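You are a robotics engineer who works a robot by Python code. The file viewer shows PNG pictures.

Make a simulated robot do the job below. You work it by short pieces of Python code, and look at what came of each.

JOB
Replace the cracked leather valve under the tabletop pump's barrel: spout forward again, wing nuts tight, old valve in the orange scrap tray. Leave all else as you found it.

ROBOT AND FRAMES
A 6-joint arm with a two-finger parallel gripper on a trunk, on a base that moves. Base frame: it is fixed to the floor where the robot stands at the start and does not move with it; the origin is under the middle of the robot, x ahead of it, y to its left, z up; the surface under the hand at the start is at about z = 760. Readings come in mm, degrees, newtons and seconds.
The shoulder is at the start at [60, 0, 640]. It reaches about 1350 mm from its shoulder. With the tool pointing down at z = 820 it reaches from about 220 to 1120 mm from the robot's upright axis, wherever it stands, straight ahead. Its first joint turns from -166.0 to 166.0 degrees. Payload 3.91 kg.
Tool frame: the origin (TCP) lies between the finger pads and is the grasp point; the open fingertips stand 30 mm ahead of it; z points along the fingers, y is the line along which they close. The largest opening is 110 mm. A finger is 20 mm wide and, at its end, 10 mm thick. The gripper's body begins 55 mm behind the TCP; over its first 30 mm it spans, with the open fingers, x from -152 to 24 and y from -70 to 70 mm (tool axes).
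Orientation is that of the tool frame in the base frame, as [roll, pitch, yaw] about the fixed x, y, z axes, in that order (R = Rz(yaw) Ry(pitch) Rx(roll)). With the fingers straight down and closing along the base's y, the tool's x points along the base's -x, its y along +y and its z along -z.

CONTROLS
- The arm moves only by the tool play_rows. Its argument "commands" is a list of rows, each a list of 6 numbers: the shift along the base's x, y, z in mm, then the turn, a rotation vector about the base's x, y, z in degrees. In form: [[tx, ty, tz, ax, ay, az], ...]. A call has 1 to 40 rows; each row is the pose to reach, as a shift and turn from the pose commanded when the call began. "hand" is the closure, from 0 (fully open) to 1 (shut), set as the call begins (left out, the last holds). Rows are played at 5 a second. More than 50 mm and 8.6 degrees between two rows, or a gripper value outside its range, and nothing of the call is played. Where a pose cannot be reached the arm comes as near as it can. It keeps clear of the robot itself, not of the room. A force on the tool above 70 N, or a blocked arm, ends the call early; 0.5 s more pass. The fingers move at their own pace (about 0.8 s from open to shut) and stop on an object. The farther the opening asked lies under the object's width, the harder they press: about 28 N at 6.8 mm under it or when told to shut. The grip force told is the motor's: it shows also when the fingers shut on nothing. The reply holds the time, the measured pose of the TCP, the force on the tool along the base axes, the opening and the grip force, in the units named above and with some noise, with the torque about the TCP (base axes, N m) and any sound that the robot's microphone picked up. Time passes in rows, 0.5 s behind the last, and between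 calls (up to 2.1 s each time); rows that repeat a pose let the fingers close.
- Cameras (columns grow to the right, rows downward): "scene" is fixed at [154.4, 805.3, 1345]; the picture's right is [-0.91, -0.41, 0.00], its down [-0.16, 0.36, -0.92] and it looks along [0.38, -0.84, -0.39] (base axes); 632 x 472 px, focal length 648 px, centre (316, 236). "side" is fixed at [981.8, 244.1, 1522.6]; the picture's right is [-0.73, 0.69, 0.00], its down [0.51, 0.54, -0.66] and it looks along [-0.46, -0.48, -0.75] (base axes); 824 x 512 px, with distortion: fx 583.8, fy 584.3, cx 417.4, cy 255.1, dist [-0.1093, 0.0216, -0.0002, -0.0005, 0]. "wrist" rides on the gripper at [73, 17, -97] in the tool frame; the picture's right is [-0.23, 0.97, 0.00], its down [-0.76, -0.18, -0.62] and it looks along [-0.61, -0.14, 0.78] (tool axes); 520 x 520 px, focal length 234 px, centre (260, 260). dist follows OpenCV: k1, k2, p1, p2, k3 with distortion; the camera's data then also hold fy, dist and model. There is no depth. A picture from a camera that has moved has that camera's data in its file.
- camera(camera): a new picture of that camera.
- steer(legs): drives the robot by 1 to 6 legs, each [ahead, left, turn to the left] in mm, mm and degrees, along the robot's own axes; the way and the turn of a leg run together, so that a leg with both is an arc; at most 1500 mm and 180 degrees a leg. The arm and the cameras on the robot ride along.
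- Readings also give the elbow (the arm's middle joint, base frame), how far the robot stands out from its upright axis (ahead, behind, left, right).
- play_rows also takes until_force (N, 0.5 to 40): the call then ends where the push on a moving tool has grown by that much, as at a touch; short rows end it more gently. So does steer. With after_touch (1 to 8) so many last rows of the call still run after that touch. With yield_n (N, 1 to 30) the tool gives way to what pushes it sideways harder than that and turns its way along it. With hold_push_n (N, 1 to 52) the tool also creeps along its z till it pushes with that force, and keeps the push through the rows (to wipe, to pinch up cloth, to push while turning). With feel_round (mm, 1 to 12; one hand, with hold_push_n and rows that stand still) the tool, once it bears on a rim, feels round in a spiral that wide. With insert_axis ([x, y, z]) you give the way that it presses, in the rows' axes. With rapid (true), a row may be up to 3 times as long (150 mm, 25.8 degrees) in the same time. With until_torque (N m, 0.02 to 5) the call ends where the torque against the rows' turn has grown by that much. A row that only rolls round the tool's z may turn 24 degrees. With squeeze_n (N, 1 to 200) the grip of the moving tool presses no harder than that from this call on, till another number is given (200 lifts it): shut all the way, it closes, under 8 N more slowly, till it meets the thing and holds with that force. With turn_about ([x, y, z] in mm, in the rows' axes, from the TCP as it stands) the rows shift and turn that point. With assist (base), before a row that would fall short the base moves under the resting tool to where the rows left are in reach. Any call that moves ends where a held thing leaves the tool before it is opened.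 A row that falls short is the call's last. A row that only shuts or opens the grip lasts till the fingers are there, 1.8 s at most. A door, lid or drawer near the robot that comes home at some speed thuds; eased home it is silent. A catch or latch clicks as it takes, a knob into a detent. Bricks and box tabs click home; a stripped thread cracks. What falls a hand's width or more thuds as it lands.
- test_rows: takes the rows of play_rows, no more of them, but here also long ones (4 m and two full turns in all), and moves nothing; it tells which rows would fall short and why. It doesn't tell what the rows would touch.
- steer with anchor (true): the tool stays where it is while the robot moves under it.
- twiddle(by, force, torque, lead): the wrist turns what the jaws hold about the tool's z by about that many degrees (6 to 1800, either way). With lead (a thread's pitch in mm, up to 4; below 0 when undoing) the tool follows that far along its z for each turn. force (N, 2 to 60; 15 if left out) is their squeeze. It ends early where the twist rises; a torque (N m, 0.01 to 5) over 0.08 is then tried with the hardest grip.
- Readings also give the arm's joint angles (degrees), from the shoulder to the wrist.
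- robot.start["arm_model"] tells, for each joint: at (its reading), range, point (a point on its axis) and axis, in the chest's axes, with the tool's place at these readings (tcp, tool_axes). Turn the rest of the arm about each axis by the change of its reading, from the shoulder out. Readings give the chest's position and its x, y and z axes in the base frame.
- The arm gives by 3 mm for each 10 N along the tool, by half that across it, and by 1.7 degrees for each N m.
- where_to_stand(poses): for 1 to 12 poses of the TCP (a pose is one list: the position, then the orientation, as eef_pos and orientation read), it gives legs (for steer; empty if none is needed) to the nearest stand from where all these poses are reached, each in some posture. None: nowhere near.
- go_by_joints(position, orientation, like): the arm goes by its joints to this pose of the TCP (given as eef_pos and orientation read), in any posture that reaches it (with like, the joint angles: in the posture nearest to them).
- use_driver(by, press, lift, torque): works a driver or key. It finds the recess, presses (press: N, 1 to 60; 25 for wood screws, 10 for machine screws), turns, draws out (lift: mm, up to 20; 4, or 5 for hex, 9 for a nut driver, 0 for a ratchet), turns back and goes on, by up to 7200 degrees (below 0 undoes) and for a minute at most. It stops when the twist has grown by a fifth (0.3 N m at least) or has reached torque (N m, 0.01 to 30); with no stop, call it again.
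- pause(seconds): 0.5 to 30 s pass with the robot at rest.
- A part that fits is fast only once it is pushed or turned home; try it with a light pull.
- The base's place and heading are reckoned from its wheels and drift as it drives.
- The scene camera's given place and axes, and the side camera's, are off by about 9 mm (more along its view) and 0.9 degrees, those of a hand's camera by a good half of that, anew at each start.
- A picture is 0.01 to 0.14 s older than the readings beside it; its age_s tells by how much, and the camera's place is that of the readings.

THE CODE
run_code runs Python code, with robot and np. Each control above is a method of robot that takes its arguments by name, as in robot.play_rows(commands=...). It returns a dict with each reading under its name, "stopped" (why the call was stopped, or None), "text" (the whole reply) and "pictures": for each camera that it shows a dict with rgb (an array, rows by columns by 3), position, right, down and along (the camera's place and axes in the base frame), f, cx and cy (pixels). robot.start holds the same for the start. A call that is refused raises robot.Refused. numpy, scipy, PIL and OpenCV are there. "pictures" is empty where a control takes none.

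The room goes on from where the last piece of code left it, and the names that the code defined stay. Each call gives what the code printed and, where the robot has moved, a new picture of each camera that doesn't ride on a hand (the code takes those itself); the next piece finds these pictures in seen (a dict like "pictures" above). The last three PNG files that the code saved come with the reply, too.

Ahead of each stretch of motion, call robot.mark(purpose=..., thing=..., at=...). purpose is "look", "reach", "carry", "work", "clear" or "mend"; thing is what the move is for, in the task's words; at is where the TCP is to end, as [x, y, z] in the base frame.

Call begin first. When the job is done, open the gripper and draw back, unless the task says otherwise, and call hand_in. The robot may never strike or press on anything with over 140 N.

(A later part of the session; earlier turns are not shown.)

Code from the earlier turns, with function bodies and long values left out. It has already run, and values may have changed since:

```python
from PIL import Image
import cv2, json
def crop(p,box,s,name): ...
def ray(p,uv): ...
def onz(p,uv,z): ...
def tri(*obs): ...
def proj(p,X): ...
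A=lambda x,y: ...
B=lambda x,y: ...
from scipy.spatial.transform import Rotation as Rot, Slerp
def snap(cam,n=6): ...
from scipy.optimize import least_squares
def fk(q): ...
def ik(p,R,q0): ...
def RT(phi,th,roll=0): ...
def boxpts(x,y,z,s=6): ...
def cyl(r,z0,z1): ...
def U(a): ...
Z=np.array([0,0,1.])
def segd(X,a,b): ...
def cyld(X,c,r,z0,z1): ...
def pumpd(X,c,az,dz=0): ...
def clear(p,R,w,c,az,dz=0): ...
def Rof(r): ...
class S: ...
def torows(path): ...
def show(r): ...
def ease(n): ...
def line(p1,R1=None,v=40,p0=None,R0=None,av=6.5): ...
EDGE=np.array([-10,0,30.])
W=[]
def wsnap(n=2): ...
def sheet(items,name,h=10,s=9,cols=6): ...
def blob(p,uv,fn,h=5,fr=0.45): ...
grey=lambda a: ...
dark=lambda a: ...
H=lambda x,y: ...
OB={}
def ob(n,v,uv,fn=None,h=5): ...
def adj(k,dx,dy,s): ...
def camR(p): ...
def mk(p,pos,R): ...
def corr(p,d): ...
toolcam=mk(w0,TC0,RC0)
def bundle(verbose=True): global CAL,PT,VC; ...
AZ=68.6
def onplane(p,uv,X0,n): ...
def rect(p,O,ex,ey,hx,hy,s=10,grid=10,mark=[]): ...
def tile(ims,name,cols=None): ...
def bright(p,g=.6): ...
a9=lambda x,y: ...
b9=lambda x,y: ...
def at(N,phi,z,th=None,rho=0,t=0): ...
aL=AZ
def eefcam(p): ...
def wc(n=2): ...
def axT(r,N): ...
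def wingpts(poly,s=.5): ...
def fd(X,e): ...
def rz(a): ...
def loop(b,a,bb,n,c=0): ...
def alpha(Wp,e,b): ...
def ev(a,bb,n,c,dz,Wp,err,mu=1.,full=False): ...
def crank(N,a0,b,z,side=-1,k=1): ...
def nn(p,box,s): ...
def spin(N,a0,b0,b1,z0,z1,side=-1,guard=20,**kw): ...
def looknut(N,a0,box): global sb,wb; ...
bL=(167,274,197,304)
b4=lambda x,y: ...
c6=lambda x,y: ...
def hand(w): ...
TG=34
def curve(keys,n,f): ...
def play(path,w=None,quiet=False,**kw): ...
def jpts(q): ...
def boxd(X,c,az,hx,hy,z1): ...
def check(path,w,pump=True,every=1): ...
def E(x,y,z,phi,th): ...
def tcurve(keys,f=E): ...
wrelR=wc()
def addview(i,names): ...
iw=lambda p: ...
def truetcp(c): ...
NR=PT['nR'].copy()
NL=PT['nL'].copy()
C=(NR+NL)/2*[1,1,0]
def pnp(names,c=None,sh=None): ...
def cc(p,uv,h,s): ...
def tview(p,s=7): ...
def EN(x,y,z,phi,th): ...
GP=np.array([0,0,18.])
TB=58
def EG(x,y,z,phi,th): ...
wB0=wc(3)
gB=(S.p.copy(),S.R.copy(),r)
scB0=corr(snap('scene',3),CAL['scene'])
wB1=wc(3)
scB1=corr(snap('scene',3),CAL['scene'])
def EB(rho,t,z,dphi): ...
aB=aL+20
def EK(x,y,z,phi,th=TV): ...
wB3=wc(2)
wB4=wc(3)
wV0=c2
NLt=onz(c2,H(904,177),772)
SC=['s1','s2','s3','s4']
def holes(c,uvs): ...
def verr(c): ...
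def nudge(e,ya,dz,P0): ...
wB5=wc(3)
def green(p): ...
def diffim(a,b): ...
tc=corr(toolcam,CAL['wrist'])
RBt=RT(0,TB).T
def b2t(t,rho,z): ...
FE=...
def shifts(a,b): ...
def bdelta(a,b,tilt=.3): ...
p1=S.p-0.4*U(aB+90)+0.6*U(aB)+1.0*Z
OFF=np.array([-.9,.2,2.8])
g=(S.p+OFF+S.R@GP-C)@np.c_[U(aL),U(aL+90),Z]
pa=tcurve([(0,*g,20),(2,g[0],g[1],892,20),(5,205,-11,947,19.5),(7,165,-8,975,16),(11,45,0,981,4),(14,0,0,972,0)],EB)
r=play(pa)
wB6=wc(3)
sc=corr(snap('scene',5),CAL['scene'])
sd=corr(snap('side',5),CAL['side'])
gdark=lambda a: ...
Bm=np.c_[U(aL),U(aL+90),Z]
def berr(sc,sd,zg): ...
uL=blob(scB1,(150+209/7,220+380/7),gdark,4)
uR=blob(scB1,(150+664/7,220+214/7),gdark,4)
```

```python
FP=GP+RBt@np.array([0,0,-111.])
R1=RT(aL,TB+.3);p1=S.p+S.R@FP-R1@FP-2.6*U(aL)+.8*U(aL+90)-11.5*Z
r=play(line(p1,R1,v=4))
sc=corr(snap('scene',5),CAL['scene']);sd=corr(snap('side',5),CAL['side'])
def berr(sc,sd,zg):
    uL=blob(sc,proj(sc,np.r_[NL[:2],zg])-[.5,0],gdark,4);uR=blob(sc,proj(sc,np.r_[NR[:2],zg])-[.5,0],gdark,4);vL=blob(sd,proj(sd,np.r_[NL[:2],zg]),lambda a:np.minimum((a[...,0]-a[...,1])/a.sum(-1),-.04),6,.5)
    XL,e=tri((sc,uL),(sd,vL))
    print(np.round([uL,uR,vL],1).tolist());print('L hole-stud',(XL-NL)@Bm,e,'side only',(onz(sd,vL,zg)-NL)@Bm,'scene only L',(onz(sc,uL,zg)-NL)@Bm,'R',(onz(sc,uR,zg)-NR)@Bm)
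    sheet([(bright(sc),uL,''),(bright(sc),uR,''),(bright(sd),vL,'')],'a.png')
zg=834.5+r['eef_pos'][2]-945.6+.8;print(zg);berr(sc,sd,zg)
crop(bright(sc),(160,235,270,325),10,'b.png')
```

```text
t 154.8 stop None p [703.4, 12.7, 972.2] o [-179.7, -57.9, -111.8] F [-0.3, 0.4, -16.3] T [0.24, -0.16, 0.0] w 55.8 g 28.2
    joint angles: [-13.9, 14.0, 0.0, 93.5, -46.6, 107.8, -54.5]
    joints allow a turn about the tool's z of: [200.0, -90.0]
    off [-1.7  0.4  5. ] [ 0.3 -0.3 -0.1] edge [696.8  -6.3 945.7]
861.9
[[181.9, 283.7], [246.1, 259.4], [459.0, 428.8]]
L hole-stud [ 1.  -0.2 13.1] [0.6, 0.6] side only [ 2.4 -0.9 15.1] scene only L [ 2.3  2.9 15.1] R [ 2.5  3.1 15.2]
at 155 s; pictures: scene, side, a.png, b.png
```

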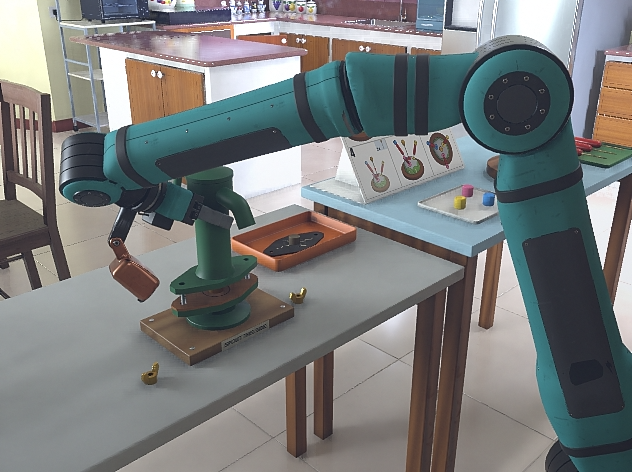

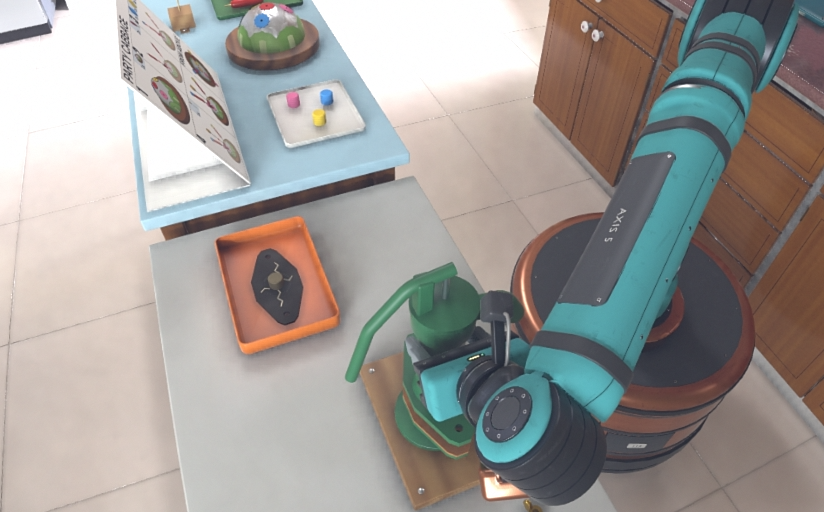

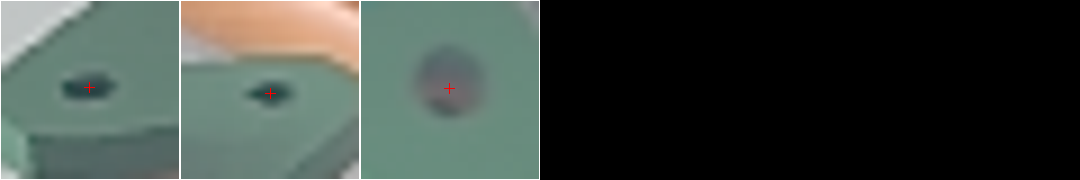

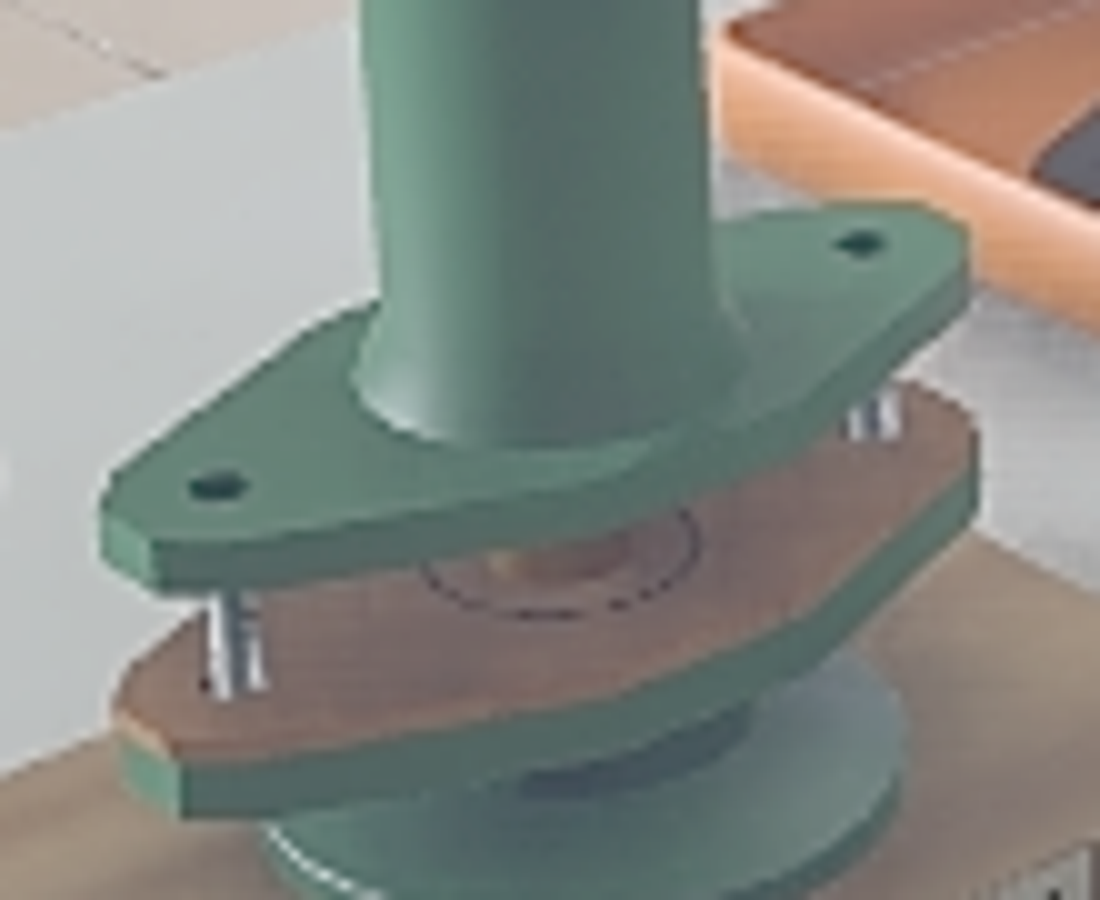

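```python
p1=S.p-8*Z-.2*U(aL)-.2*U(aL+90)
r=play(line(p1,v=1.6)+line(p1-15*Z,p0=p1,v=3)+line(p1-22*Z,p0=p1-15*Z,v=1.5),until_force=15)
wB7=wc(2);bdelta(wB1,wB7)
sc=corr(snap('scene',4),CAL['scene'])
tile([cc(sc,(215,290),52,7),cc(scB0,(215,290),52,7)],'a.png')
```

```text
t 158.3 stop None p [703.2, 14.5, 945.9] o [-179.9, -58.1, -111.7] F [1.3, -1.9, -2.8] T [0.19, 0.0, 0.09] w 55.8 g 27.7
    joint angles: [-14.0, 14.6, 0.0, 95.4, -46.0, 106.1, -52.6]
    joints allow a turn about the tool's z of: [200.0, -100.0]
    off [-2.   2.4  8.7] [ 0.2 -0.1 -0.2] edge [696.9  -6.6 915.7]
{'handle end': [-1.0, 0.7], 'handle bend': [-1.6, 0.1], 'spout top': [1.2, -1.2], 'rod foot': [-0.8, -1.6], 'post': [-1.6, -0.5]}
   barrel in hand moved rho,t,z [0.42, 0.06, 0.77] rot [0.01, -0.11, 0.14] cost 0.5
at 158 s; pictures: scene, side, a.png
```

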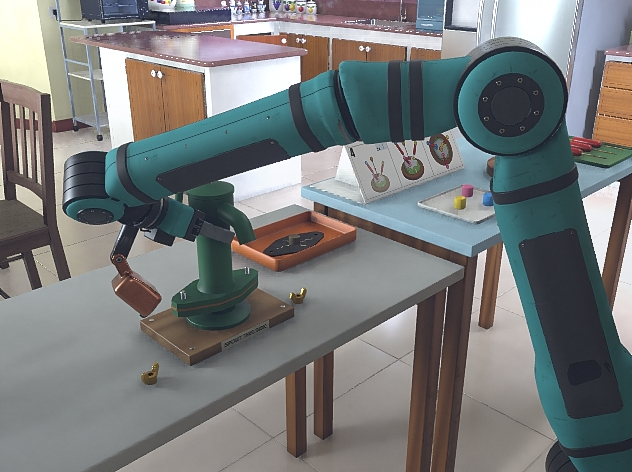

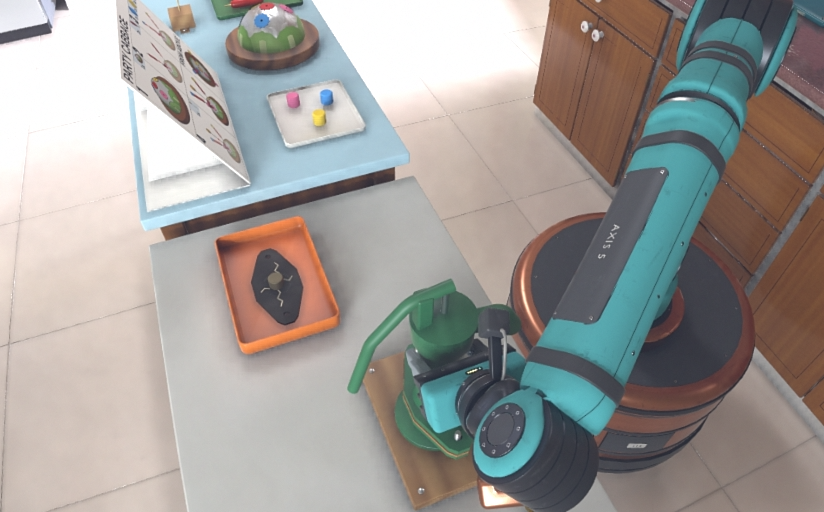

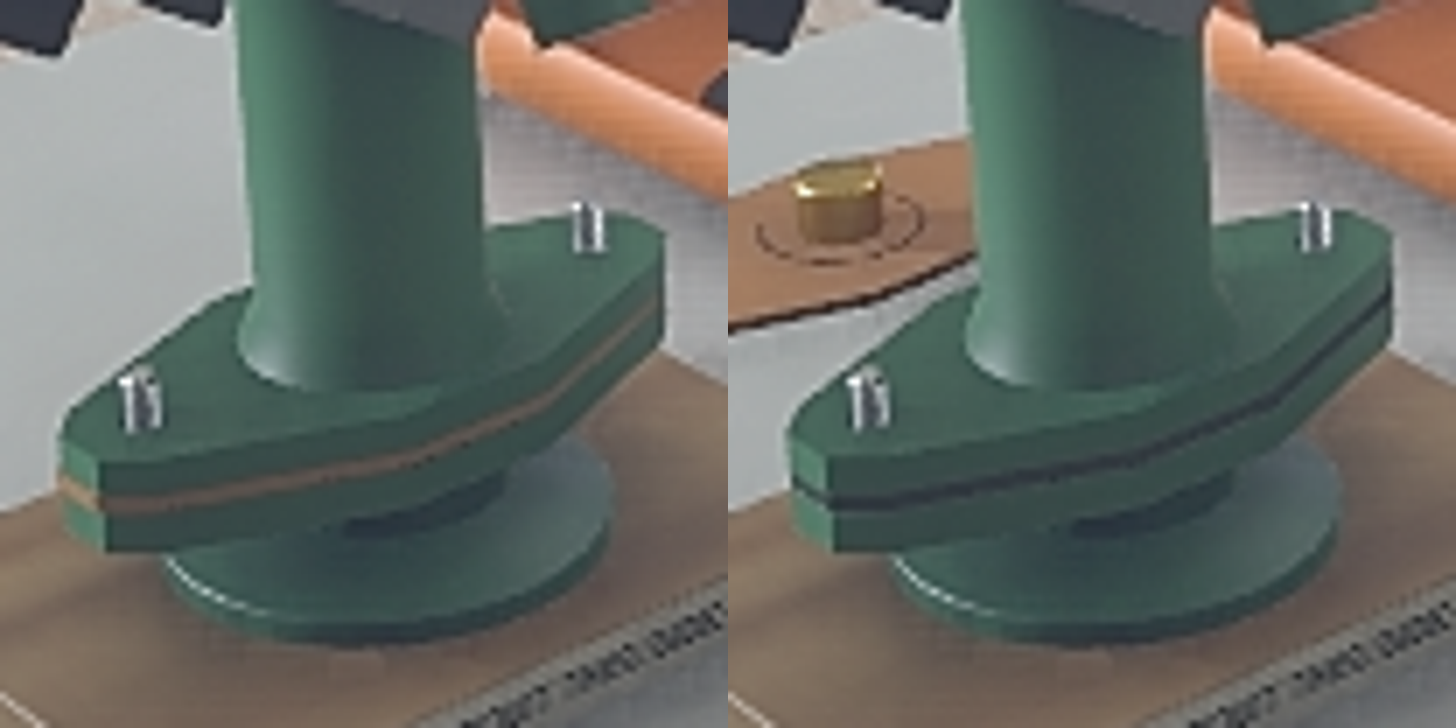

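```python
PUMP=[C,AZ,-8]
d=onz(wV0,H(960,143),781)-onz(wV0,H(872,205),781);aW=np.degrees(np.arctan2(d[1],d[0]));print(aW)
robot.mark(purpose='clear',thing="pump's barrel",at=list(map(float,S.p+60*U(aL))))
r=play([(S.p,S.R)],w=76)
OFF=np.array(r['eef_pos'])-S.p
e0=S.p+OFF+S.R@EDGE;b1=e0+62*U(aL)
pa=tcurve([(0,*e0,aL,TB),(2,b1[0],b1[1],e0[2]-2,aL,TB-5),(5,716,135,875,(aL+aW)/2,42),(9,NLt[0],NLt[1],797,aW,TG)])
check(pa,76,every=2)
robot.mark(purpose='reach',thing='left wing nut',at=list(map(float,at(NLt,aW,763.5,TG)[0])))
r=play(pa)
wb=wc(3);c2,off=pnp(['s1','s2'],sh='c.png');crop(wb,(0,0,520,520),2,'a.png')
tile([rect(bright(c2,.8),np.r_[NLt[:2],772],U(aW+90),-U(aW),27,27,14,5)],'b.png')
```

```text
92.42226906843712
t 160.4 stop None p [703.1, 14.4, 945.6] o [179.9, -58.1, -111.4] F [0.3, -0.1, -0.3] T [0.02, -0.01, -0.02] w 76.0 g 0.0
    mean force: [0.14, -0.11, -2.03]
    joint angles: [-13.9, 14.7, 0.0, 95.4, -46.0, 106.2, -52.7]
    joints allow a turn about the tool's z of: [200.0, -100.0]
    off [-2.1  2.3  8.4] [ 0.2 -0.  -0.1] edge [696.9  -6.6 915.7]
0 [-16.  17.  92. -44. 107. -52.] [(11, 'fing', 'barrel'), (31, 'fing', 'spout'), (40, 'body', 'barrel')]
2 [-19.  17.  90. -38. 105. -51.] [(48, 'fing', 'barrel'), (64, 'fing', 'spout'), (76, 'fing', 'flange')]
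4 [-23.  16.  94. -35.  95. -53.] [(63, 'fing', 'flange'), (96, 'fing', 'barrel'), (96, 'fing', 'board')]
6 [-25.  15.  97. -32.  87. -55.] [(64, 'fing', 'flange'), (70, 'fing', 'board'), (79, 'fing', 'table')]
8 [-26.  15. 102. -31.  80. -56.] [(37, 'fing', 'table'), (46, 'fing', 'board'), (49, 'cop', 'table')]
max step 32.28369590858809 6.4197929016680515 every row is in reach
t 162.8 stop None p [702.4, 190.4, 820.4] o [180.0, -34.1, -87.7] F [-0.8, 0.3, -0.5] T [0.02, -0.02, -0.02] w 76.0 g 0.0
    joint angles: [-25.6, 14.6, 0.0, 102.4, -31.6, 79.4, -56.2]
    joints allow a turn about the tool's z of: [220.0, -110.0]
    off [-0.8  0.8  1.4] [-0.1 -0.  -0.1] edge [701.4 183.5 797. ]
   pnp ['s1', 's2'] cost 2.4 true-cmd [-1.  -0.4  3.2]
at 163 s; pictures: scene, side, c.png, a.png, b.png
```

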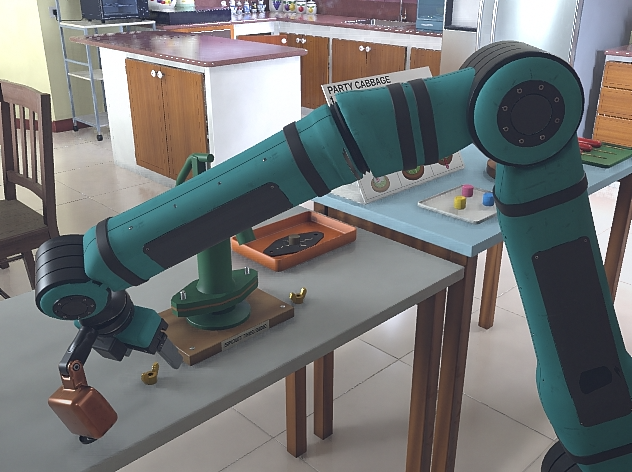

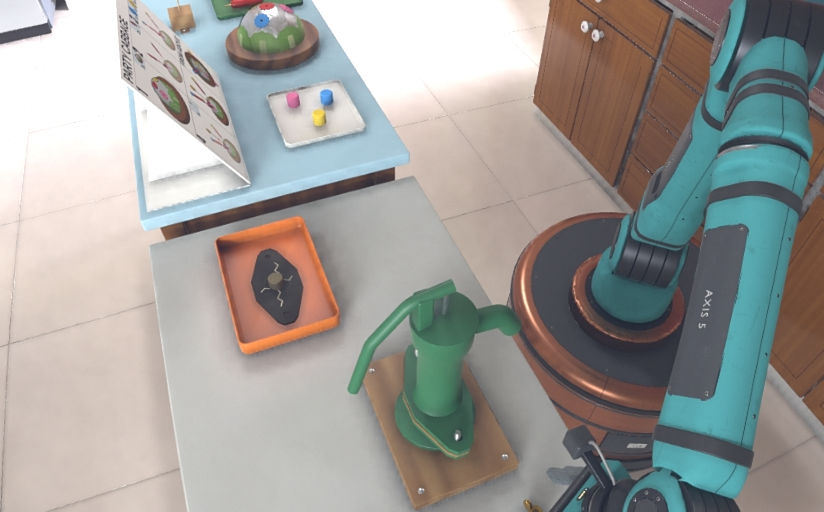

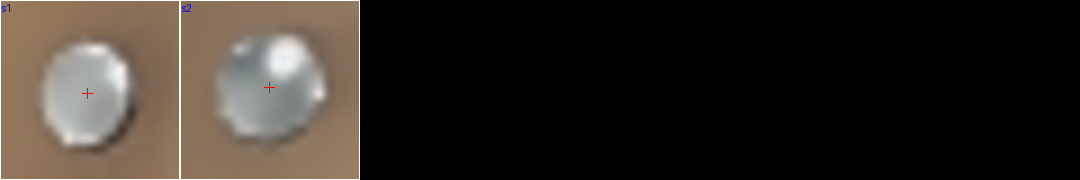

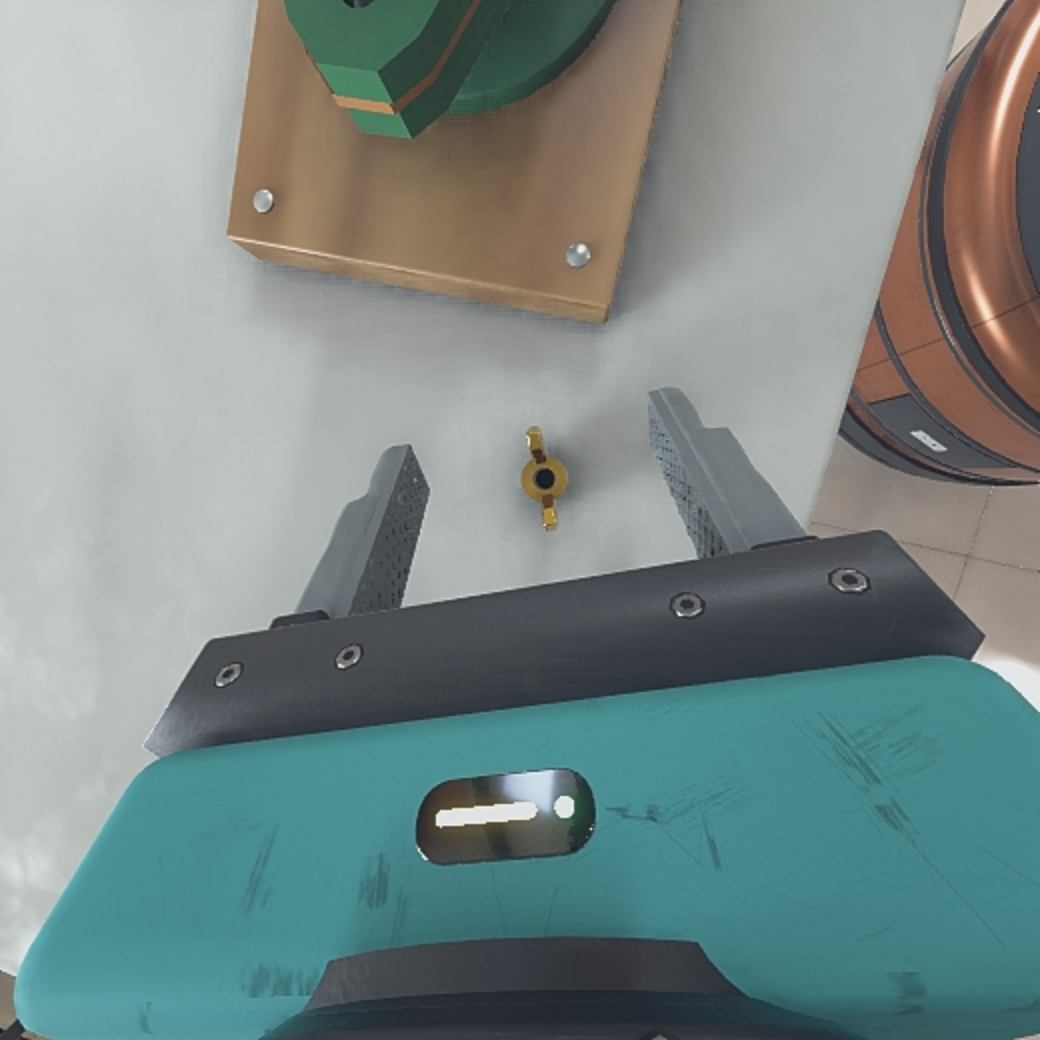

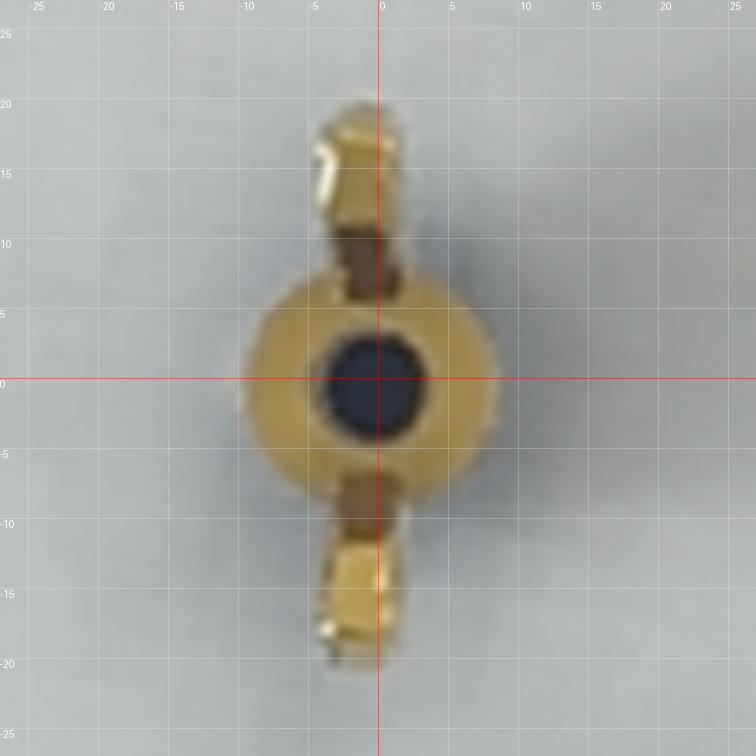

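```python
OFF=np.array([-1.,-.1,2.6])
NG=NLt-.5*U(aW+90)+.6*U(aW)
print([(s,clear(at(NL,aL+s,843,TG)[0]+OFF,RT(aL+s,TG),18,C,AZ,-8)[:2]) for s in (-65,-55,0,15,25,35)])
p1,R1=at(NG,aW,763.5,TG,rho=.5)
r=play(line(p1+6*Z,R1,v=11)+line(p1,R1,p0=p1+6*Z,R0=R1,v=3),w=36)
wb=wc(2);c2,off=pnp(['s1','s2']);zE=(S.p+off+S.R@EDGE)[2];print('edge z',zE)
assert 760.5<zE<766.5
r=play([(S.p,S.R)],w=0)
assert 15.5<r['grip_width']<19
wL0=wc(3)
e0=S.p+OFF+S.R@EDGE;SW0=16
pa=tcurve([(0,*e0,aW,TG),(2,e0[0]+1,e0[1]-6,805,aW-1,TG),(5,713,120,864,aL+SW0+3,TG),(7,722,72,866,aL+SW0,TG),(9,NL[0],NL[1]+.5,860,aL+SW0,TG)])
print([clear(p+OFF,R,18,C,AZ,-8)[0] for p,R in pa[-3:]])
robot.mark(purpose='carry',thing='left wing nut',at=list(map(float,at(NL,aL+SW0,843,TG)[0])))
r=play(pa)
wL1=wc(3);tile([tview(wL0),tview(wL1)],'a.png');crop(wL1,(0,0,520,520),2,'b.png')
```

```text
[(-65, [(13, 'fing', 'barrel'), (18, 'body', 'barrel')]), (-55, [(12, 'fing', 'barrel'), (28, 'body', 'barrel')]), (0, [(17, 'cam', 'barrel'), (21, 'fing', 'barrel')]), (15, [(14, 'cam', 'barrel'), (18, 'fing', 'barrel')]), (25, [(11, 'cam', 'barrel'), (15, 'fing', 'barrel')]), (35, [(8, 'cam', 'barrel'), (13, 'fing', 'barrel')])]
t 163.9 stop None p [701.4, 195.8, 793.1] o [179.9, -34.0, -87.7] F [0.5, 0.3, -0.3] T [0.04, 0.0, 0.03] w 36.0 g 0.0
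    joint angles: [-25.9, 15.8, 0.0, 103.9, -31.7, 77.4, -54.6]
    joints allow a turn about the tool's z of: [220.0, -110.0]
    off [-1.1  2.6  1.7] [-0.   0.1 -0.2] edge [701.9 184.6 763.5]
Traceback (most recent call last):
  File "code60", line 7, in <module>
    wb=wc(2);c2,off=pnp(['s1','s2']);zE=(S.p+off+S.R@EDGE)[2];print('edge z',zE)
                    ~~~^^^^^^^^^^^^^
  File "code27", line 11, in pnp
    s=least_squares(f,np.zeros(6),loss='soft_l1');c2=corr(c,s.x);pp,R=truetcp(c2);off=pp+R@EDGE-p['cp']-p['cR']@EDGE
  File "code27", line 10, in <lambda>
    f=lambda x:np.r_[np.concatenate([(proj(corr(c,x),PT[n])-uv)/.3 for n,uv in o]),x/[.6,.6,.6,.08,.08,.08]]
                     ~~~~~~~~~~~~~~^^^^^^^^^^^^^^^^^^^^^^^^^^^^^^^^^^^^^^^^^^^^^^^
ValueError: need at least one array to concatenate
at 164 s; pictures: scene, side
```

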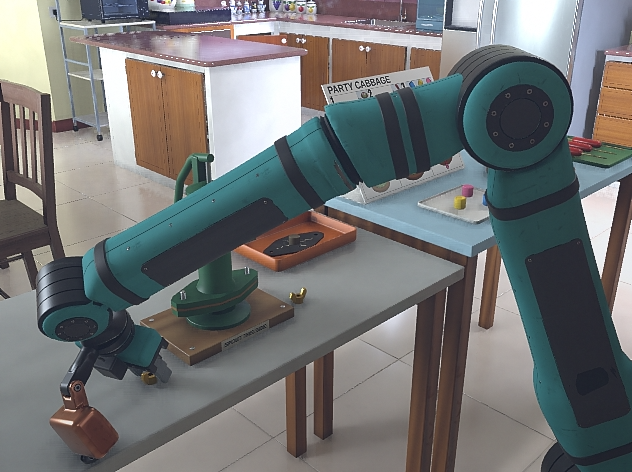

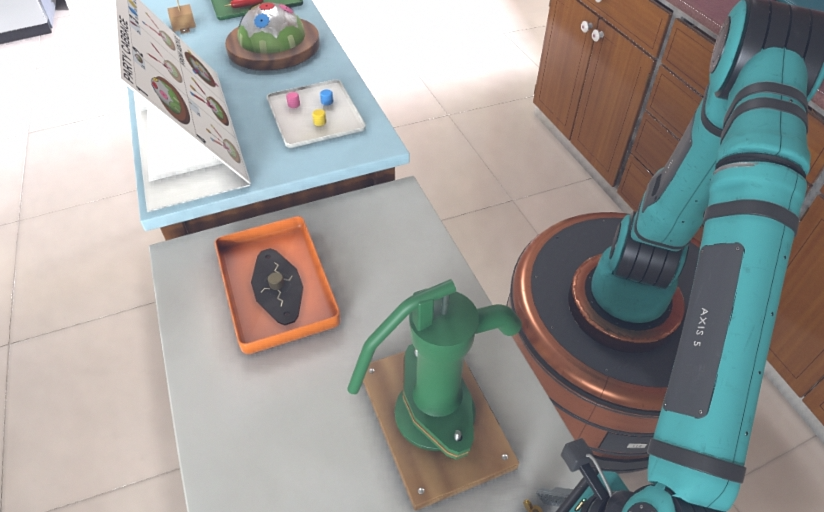

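```python
sheet([(wb,proj(wb,PT[n]),n) for n in ['s1','s2']],'c.png',h=14)
def pnp(names,c=None,sh=None,lim=6):
    p=W[-1] if c is None else W[iw(c)];e=eefcam(p);c=corr(mk(p,(e['position']+p['position'])/2,camR(p)),CAL['wrist']);o=[]
    for n in names:
        uv=proj(c,PT[n]);d=np.linalg.norm(PT[n]-c['position'])
        if not (22<uv[0]<498 and 22<uv[1]<330): continue
        u2=blob(c,blob(c,uv,grey,int(234*5/d)+3),grey,int(234*5/d)+3)
        if np.linalg.norm(uv-u2)<lim: o.append((n,u2))
    f=lambda x:np.concatenate([(proj(corr(c,x),PT[n])-uv)/.3 for n,uv in o]+[x/[.8,.8,.8,.08,.08,.08]])
    s=least_squares(f,np.zeros(6),loss='soft_l1');c2=corr(c,s.x);pp,R=truetcp(c2);off=pp+R@EDGE-p['cp']-p['cR']@EDGE
    print('   pnp',[n for n,_ in o],'cost %.1f'%s.cost,'true-cmd',off,'edge',pp+R@EDGE)
    if sh and o: sheet([(c,uv,n) for n,uv in o],sh)
    return c2,off
c2,off=pnp(['s1','s2'])
tile([tview(wb),tview(wrelR),rect(bright(c2,.8),np.r_[NLt[:2],772],U(aW+90),-U(aW),27,27,10,5)],'a.png')
```

```text
pnp ['s1', 's2'] cost 2.4 true-cmd [-1.4  0.6  3.9] edge [701.5 185.3 764.8]
at 164 s; pictures: c.png, a.png
```

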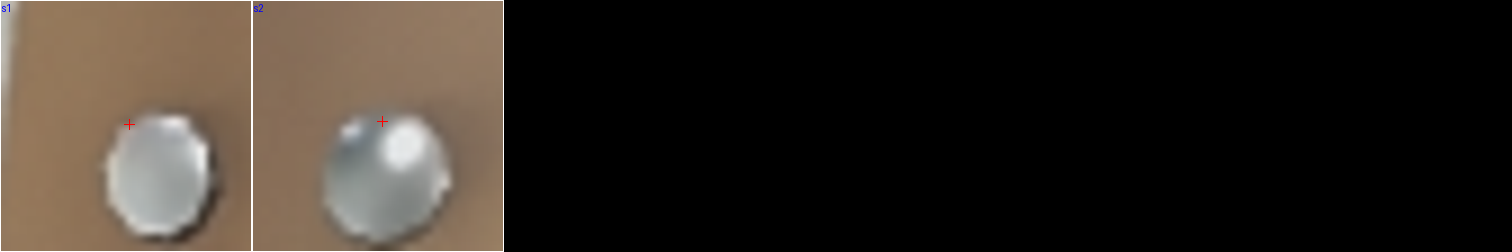

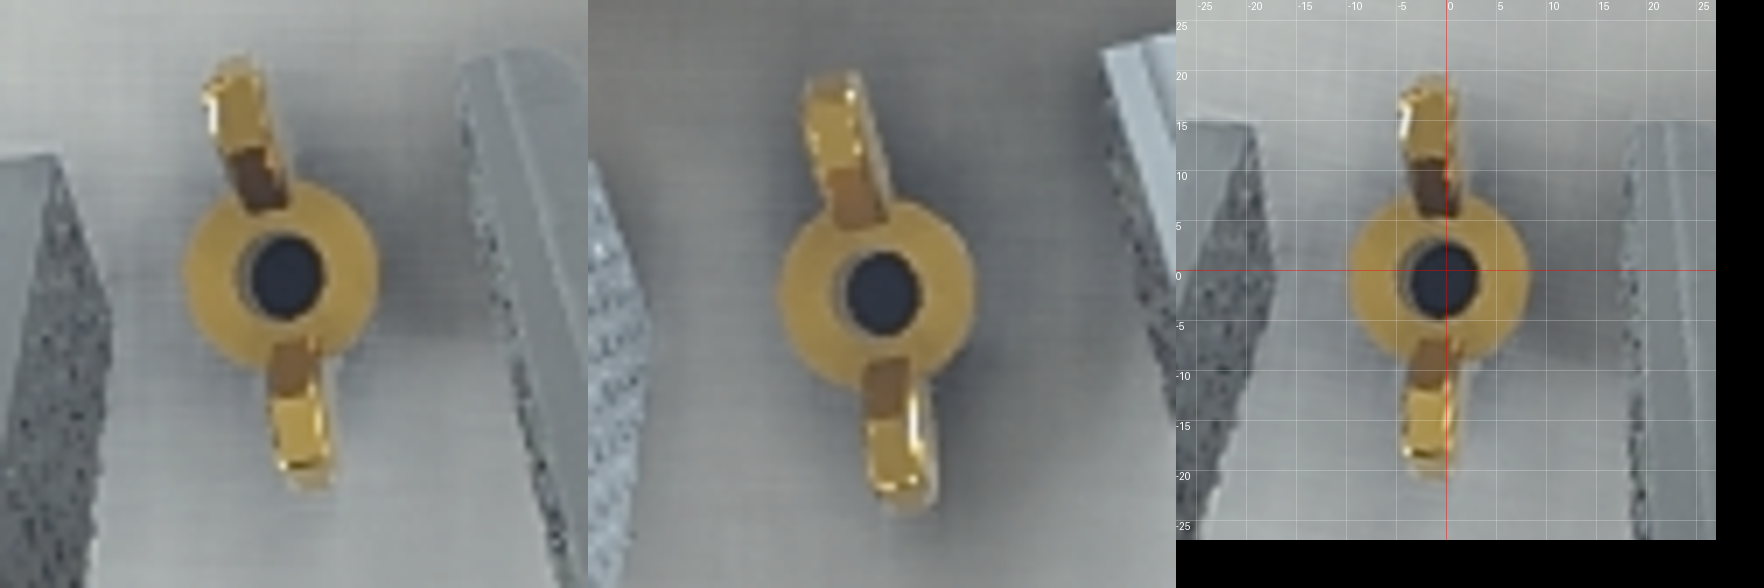

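```python
OFF=np.array([-1.3,.6,3.4])
p1=S.p-1.2*Z-.8*U(aW)-.5*U(aW+90)
r=play([(p1,S.R)]*2,w=0)
assert 15.5<r['grip_width']<19
wL0=wc(3);c0,off=pnp(['s1','s2'])
e0=S.p+OFF+S.R@EDGE;SW0=16
pa=tcurve([(0,*e0,aW,TG),(2,e0[0]+1,e0[1]-6,805,aW-1,TG),(5,713,120,864,aL+SW0+3,TG),(7,722,72,866,aL+SW0,TG),(9,NL[0],NL[1]+.5,860,aL+SW0,TG)])
robot.mark(purpose='carry',thing='left wing nut',at=list(map(float,at(NL,aL+SW0,843,TG)[0])))
r=play(pa)
wL1=wc(3);tile([tview(wL0),tview(wL1)],'a.png');crop(wL1,(0,0,520,520),2,'b.png')
c2,off=pnp(SC,sh='c.png')
```

```text
t 164.5 stop None p [701.8, 195.6, 792.8] o [180.0, -34.0, -87.5] F [-0.7, 0.5, 0.5] T [0.18, 0.03, 0.06] w 17.0 g 27.8
    joint angles: [-25.8, 15.8, 0.0, 103.9, -31.7, 77.3, -54.7]
    joints allow a turn about the tool's z of: [220.0, -110.0]
    off [-1.3  3.2  2.6] [-0.   0.   0.1] edge [702.1 184.5 763.1]
   pnp ['s1', 's2'] cost 2.6 true-cmd [-1.7  1.1  4.8] edge [701.7 185.  764.5]
t 166.7 stop None p [724.7, 69.5, 891.3] o [179.9, -33.8, -95.3] F [-0.4, -0.6, -0.5] T [0.0, -0.03, 0.02] w 17.0 g 28.0
    joint angles: [-15.2, 11.8, 0.0, 98.5, -31.6, 83.8, -62.0]
    joints allow a turn about the tool's z of: [230.0, -110.0]
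    off [-1.4  0.3  4.2] [0.2 0.1 0. ] edge [724.   61.4 860. ]
   pnp ['s2', 's3'] cost 0.4 true-cmd [-1.3 -0.   4.7] edge [724.   60.8 861.3]
at 167 s; pictures: scene, side, a.png, b.png, c.png
```

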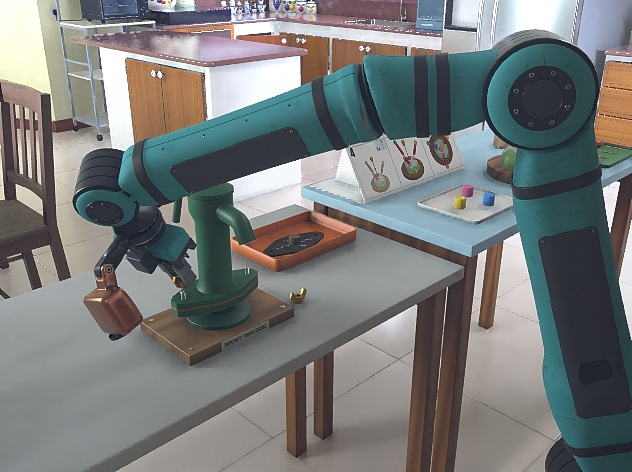

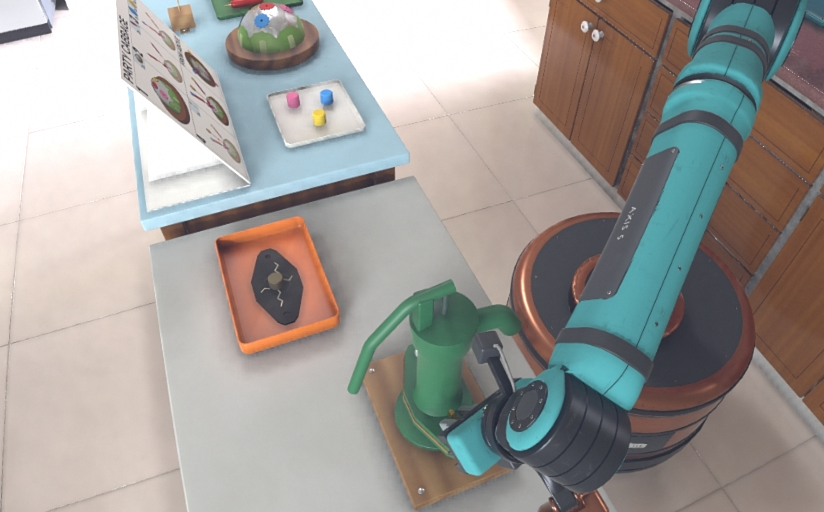

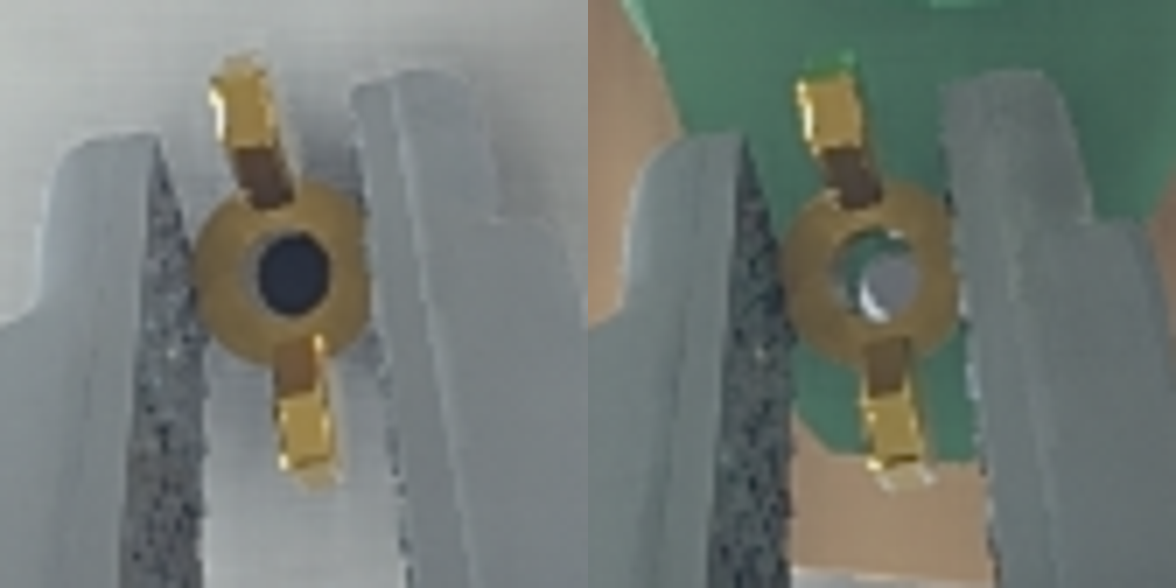

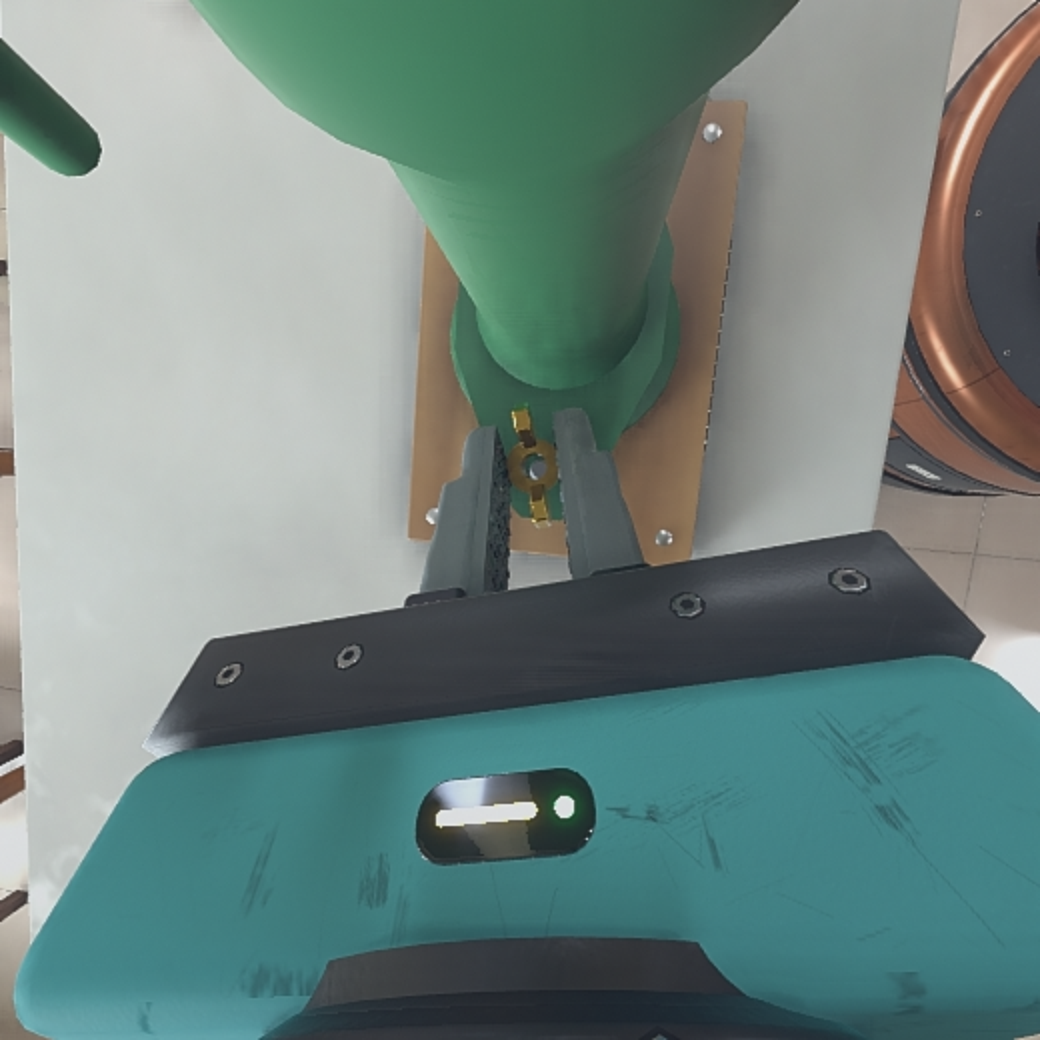

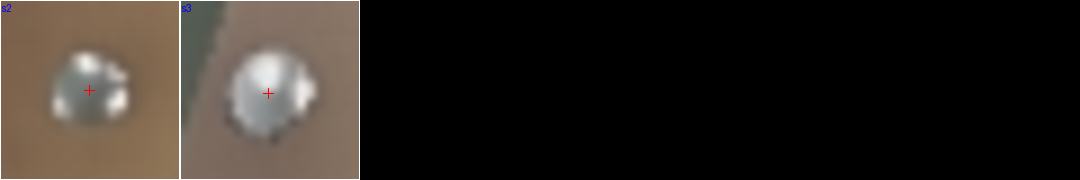

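```python
pt,Rt=truetcp(c2);zt=(pt+Rt@EDGE)[2]+7.7
Xn=onz(c2,(267.1,233.1),zt);Xs=onz(c2,(270.0,233.9),846.7);e=(Xn-Xs)*[1,1,0];print(Xn,Xs,NL,e)
NT=Rt.T@(Xn-pt);print('nut top in tool',NT,(Xn-pt-Rt@EDGE)@np.c_[U(aL+SW0),U(aL+SW0+90),Z])
OFF=off
p1=S.p-e-7*Z
r=play(line(p1,v=3.5)+line(p1-13*Z,p0=p1,v=1.3),until_force=5)
wL2=wc(3);c2,off=pnp(SC);tile([tview(wL1),tview(wL2),nn(snap('scene',3),bL,19)],'a.png')
```

```text
[723.8  59.7 869. ] [723.8  59.9 846.7] [724.   60.9 846.8] [-0.  -0.3  0. ]
nut top in tool [-4.8  0.2 24.2] [-1.1  0.2  7.7]
t 169.6 stop stopped in row 12: the force on the tool changed by as much as was asked; the commanded pose now lies on the row's line, as far along as the tool got p [724.4, 70.3, 874.3] o [180.0, -33.8, -95.3] F [-0.6, 1.4, 1.1] T [-0.01, 0.0, -0.02] w 17.0 g 27.8
    joint angles: [-15.3, 12.3, 0.0, 99.6, -31.7, 82.5, -61.1]
    joints allow a turn about the tool's z of: [230.0, -110.0]
    stopped in row 12: the force on the tool changed by as much as was asked; the commanded pose now lies on the row's line, as far along as the tool got
    off [-1.7  0.8  4.7] [ 0.2 -0.   0.1] edge [724.   61.  843.8]
   pnp ['s1', 's2', 's3'] cost 10.2 true-cmd [-1.2  0.7  6. ] edge [724.1  61.7 845.1]
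at 170 s; pictures: scene, side, a.png
```

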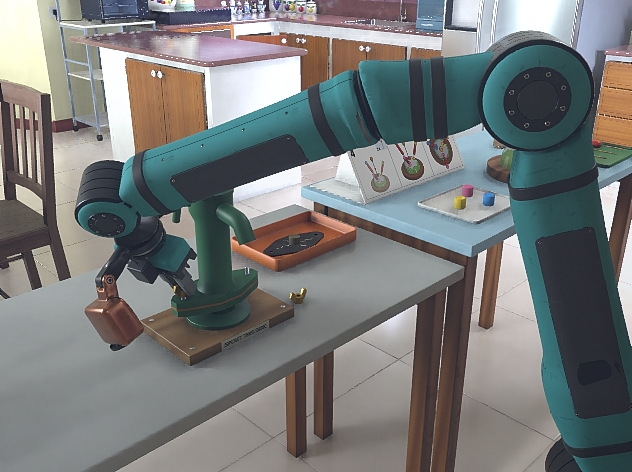

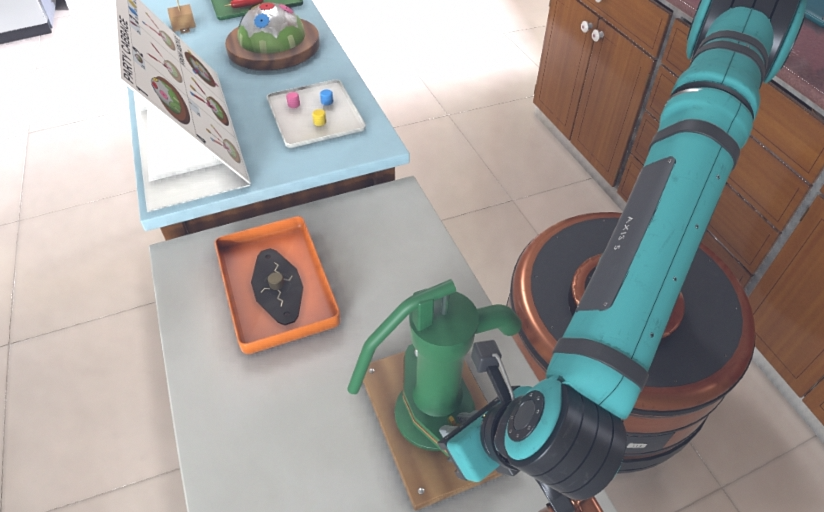

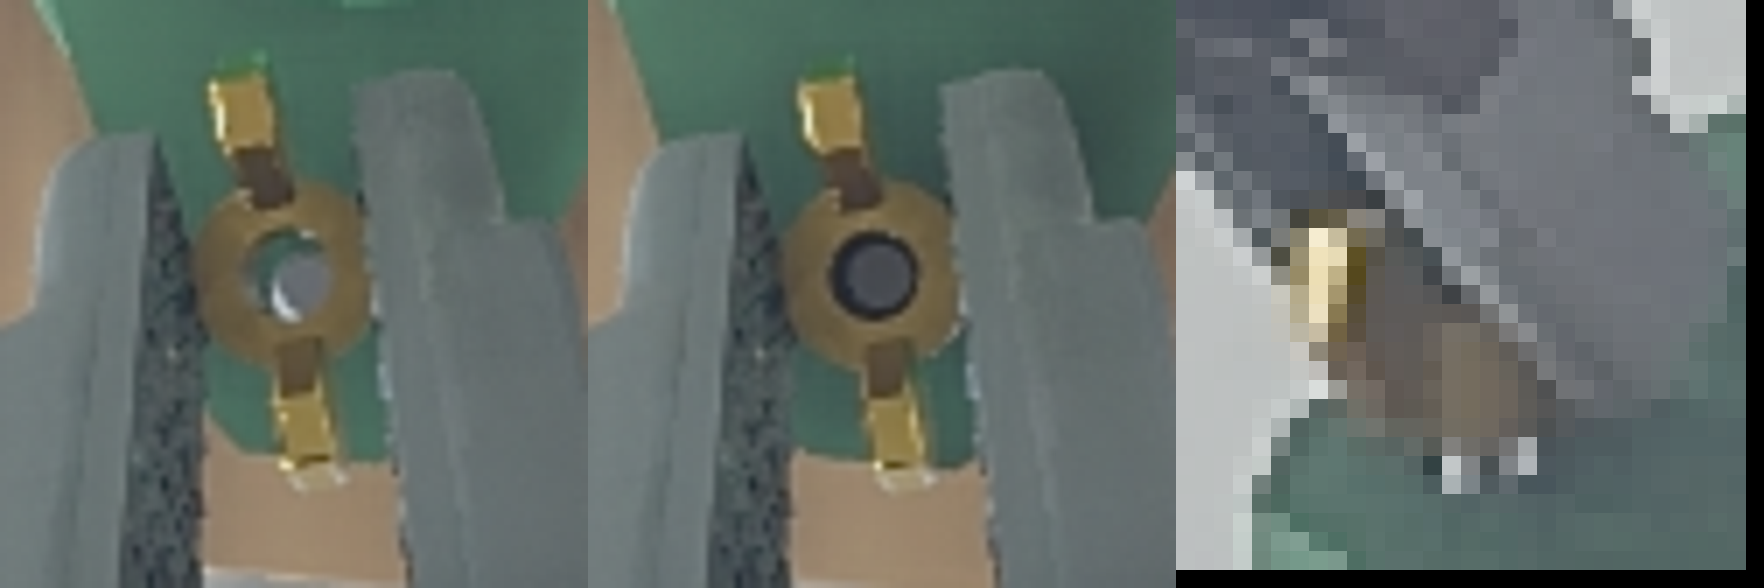

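```python
def swing(deg,dz,n=None,NTl=None,d0=np.zeros(3)):
    c=S.p+S.R@(NT if NTl is None else NTl);n=n or int(np.ceil(abs(deg)/6.5))
    return [(c+d0+rz(deg*t)@(S.p-c)+dz*t*Z,rz(deg*t)@S.R) for t in np.arange(1,n+1)/n]
pa=[(S.p-1.2*Z,S.R)]+swing(-75,-.3,d0=-1.2*Z+np.array([-.1,.2,0]))
check(pa,18,every=4)
assert 'every row' in robot.test_rows(commands=torows(pa))['text']
robot.mark(purpose='work',thing='left wing nut',at=list(map(float,pa[-1][0])))
r=play(pa,until_torque=.5);axT(r,NL)
wL3=wc(2)
r=play(line(S.p+3.2*Z,v=1.6)+[(S.p+3.2*Z,S.R)])
wL4=wc(2);tile([tview(wL2),tview(wL3),tview(wL4)],'a.png')
```

```text
0 [-15.  13. 100. -32.  82. -61.] [(8, 'fing', 'flange'), (13, 'cam', 'barrel'), (18, 'fing', 'barrel')]
4 [-13.  17.  94. -24.  94. -43.] [(8, 'fing', 'flange'), (19, 'fing', 'barrel'), (20, 'cam', 'barrel')]
8 [-10.  20.  90. -14. 102. -24.] [(7, 'fing', 'flange'), (13, 'fing', 'barrel'), (26, 'cam', 'barrel')]
12 [ -6.  21.  88.  -2. 105.  -4.] [(0, 'forearm', 'handle'), (7, 'fing', 'flange'), (11, 'fing', 'barrel')]
max step 1.2000000000000455 6.2500000000000115 every row is in reach
t 172.7 stop None p [732.5, 63.3, 874.0] o [180.0, -34.1, -170.2] F [-0.2, 3.7, 2.8] T [0.19, 0.04, 0.02] w 17.0 g 27.9
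    joint angles: [-6.0, 20.6, 0.0, 87.9, -2.1, 105.2, -3.7]
    joints allow a turn about the tool's z of: [160.0, -150.0]
    off [-1.9  1.7  5.9] [-0.   0.1  0.2] edge [724.8  60.2 842.3]
   torque about stud [0.1, 0.01, 0.05]
t 173.6 stop None p [732.5, 63.3, 874.0] o [180.0, -34.1, -170.3] F [-1.5, 4.3, -4.3] T [0.24, 0.04, -0.05] w 17.0 g 27.6
    joint angles: [-5.9, 20.6, 0.0, 87.9, -2.1, 105.2, -3.6]
    joints allow a turn about the tool's z of: [150.0, -150.0]
    off [-1.9  1.7  2.7] [-0.   0.1  0.1] edge [724.8  60.2 845.5]
at 174 s; pictures: scene, side, a.png
```

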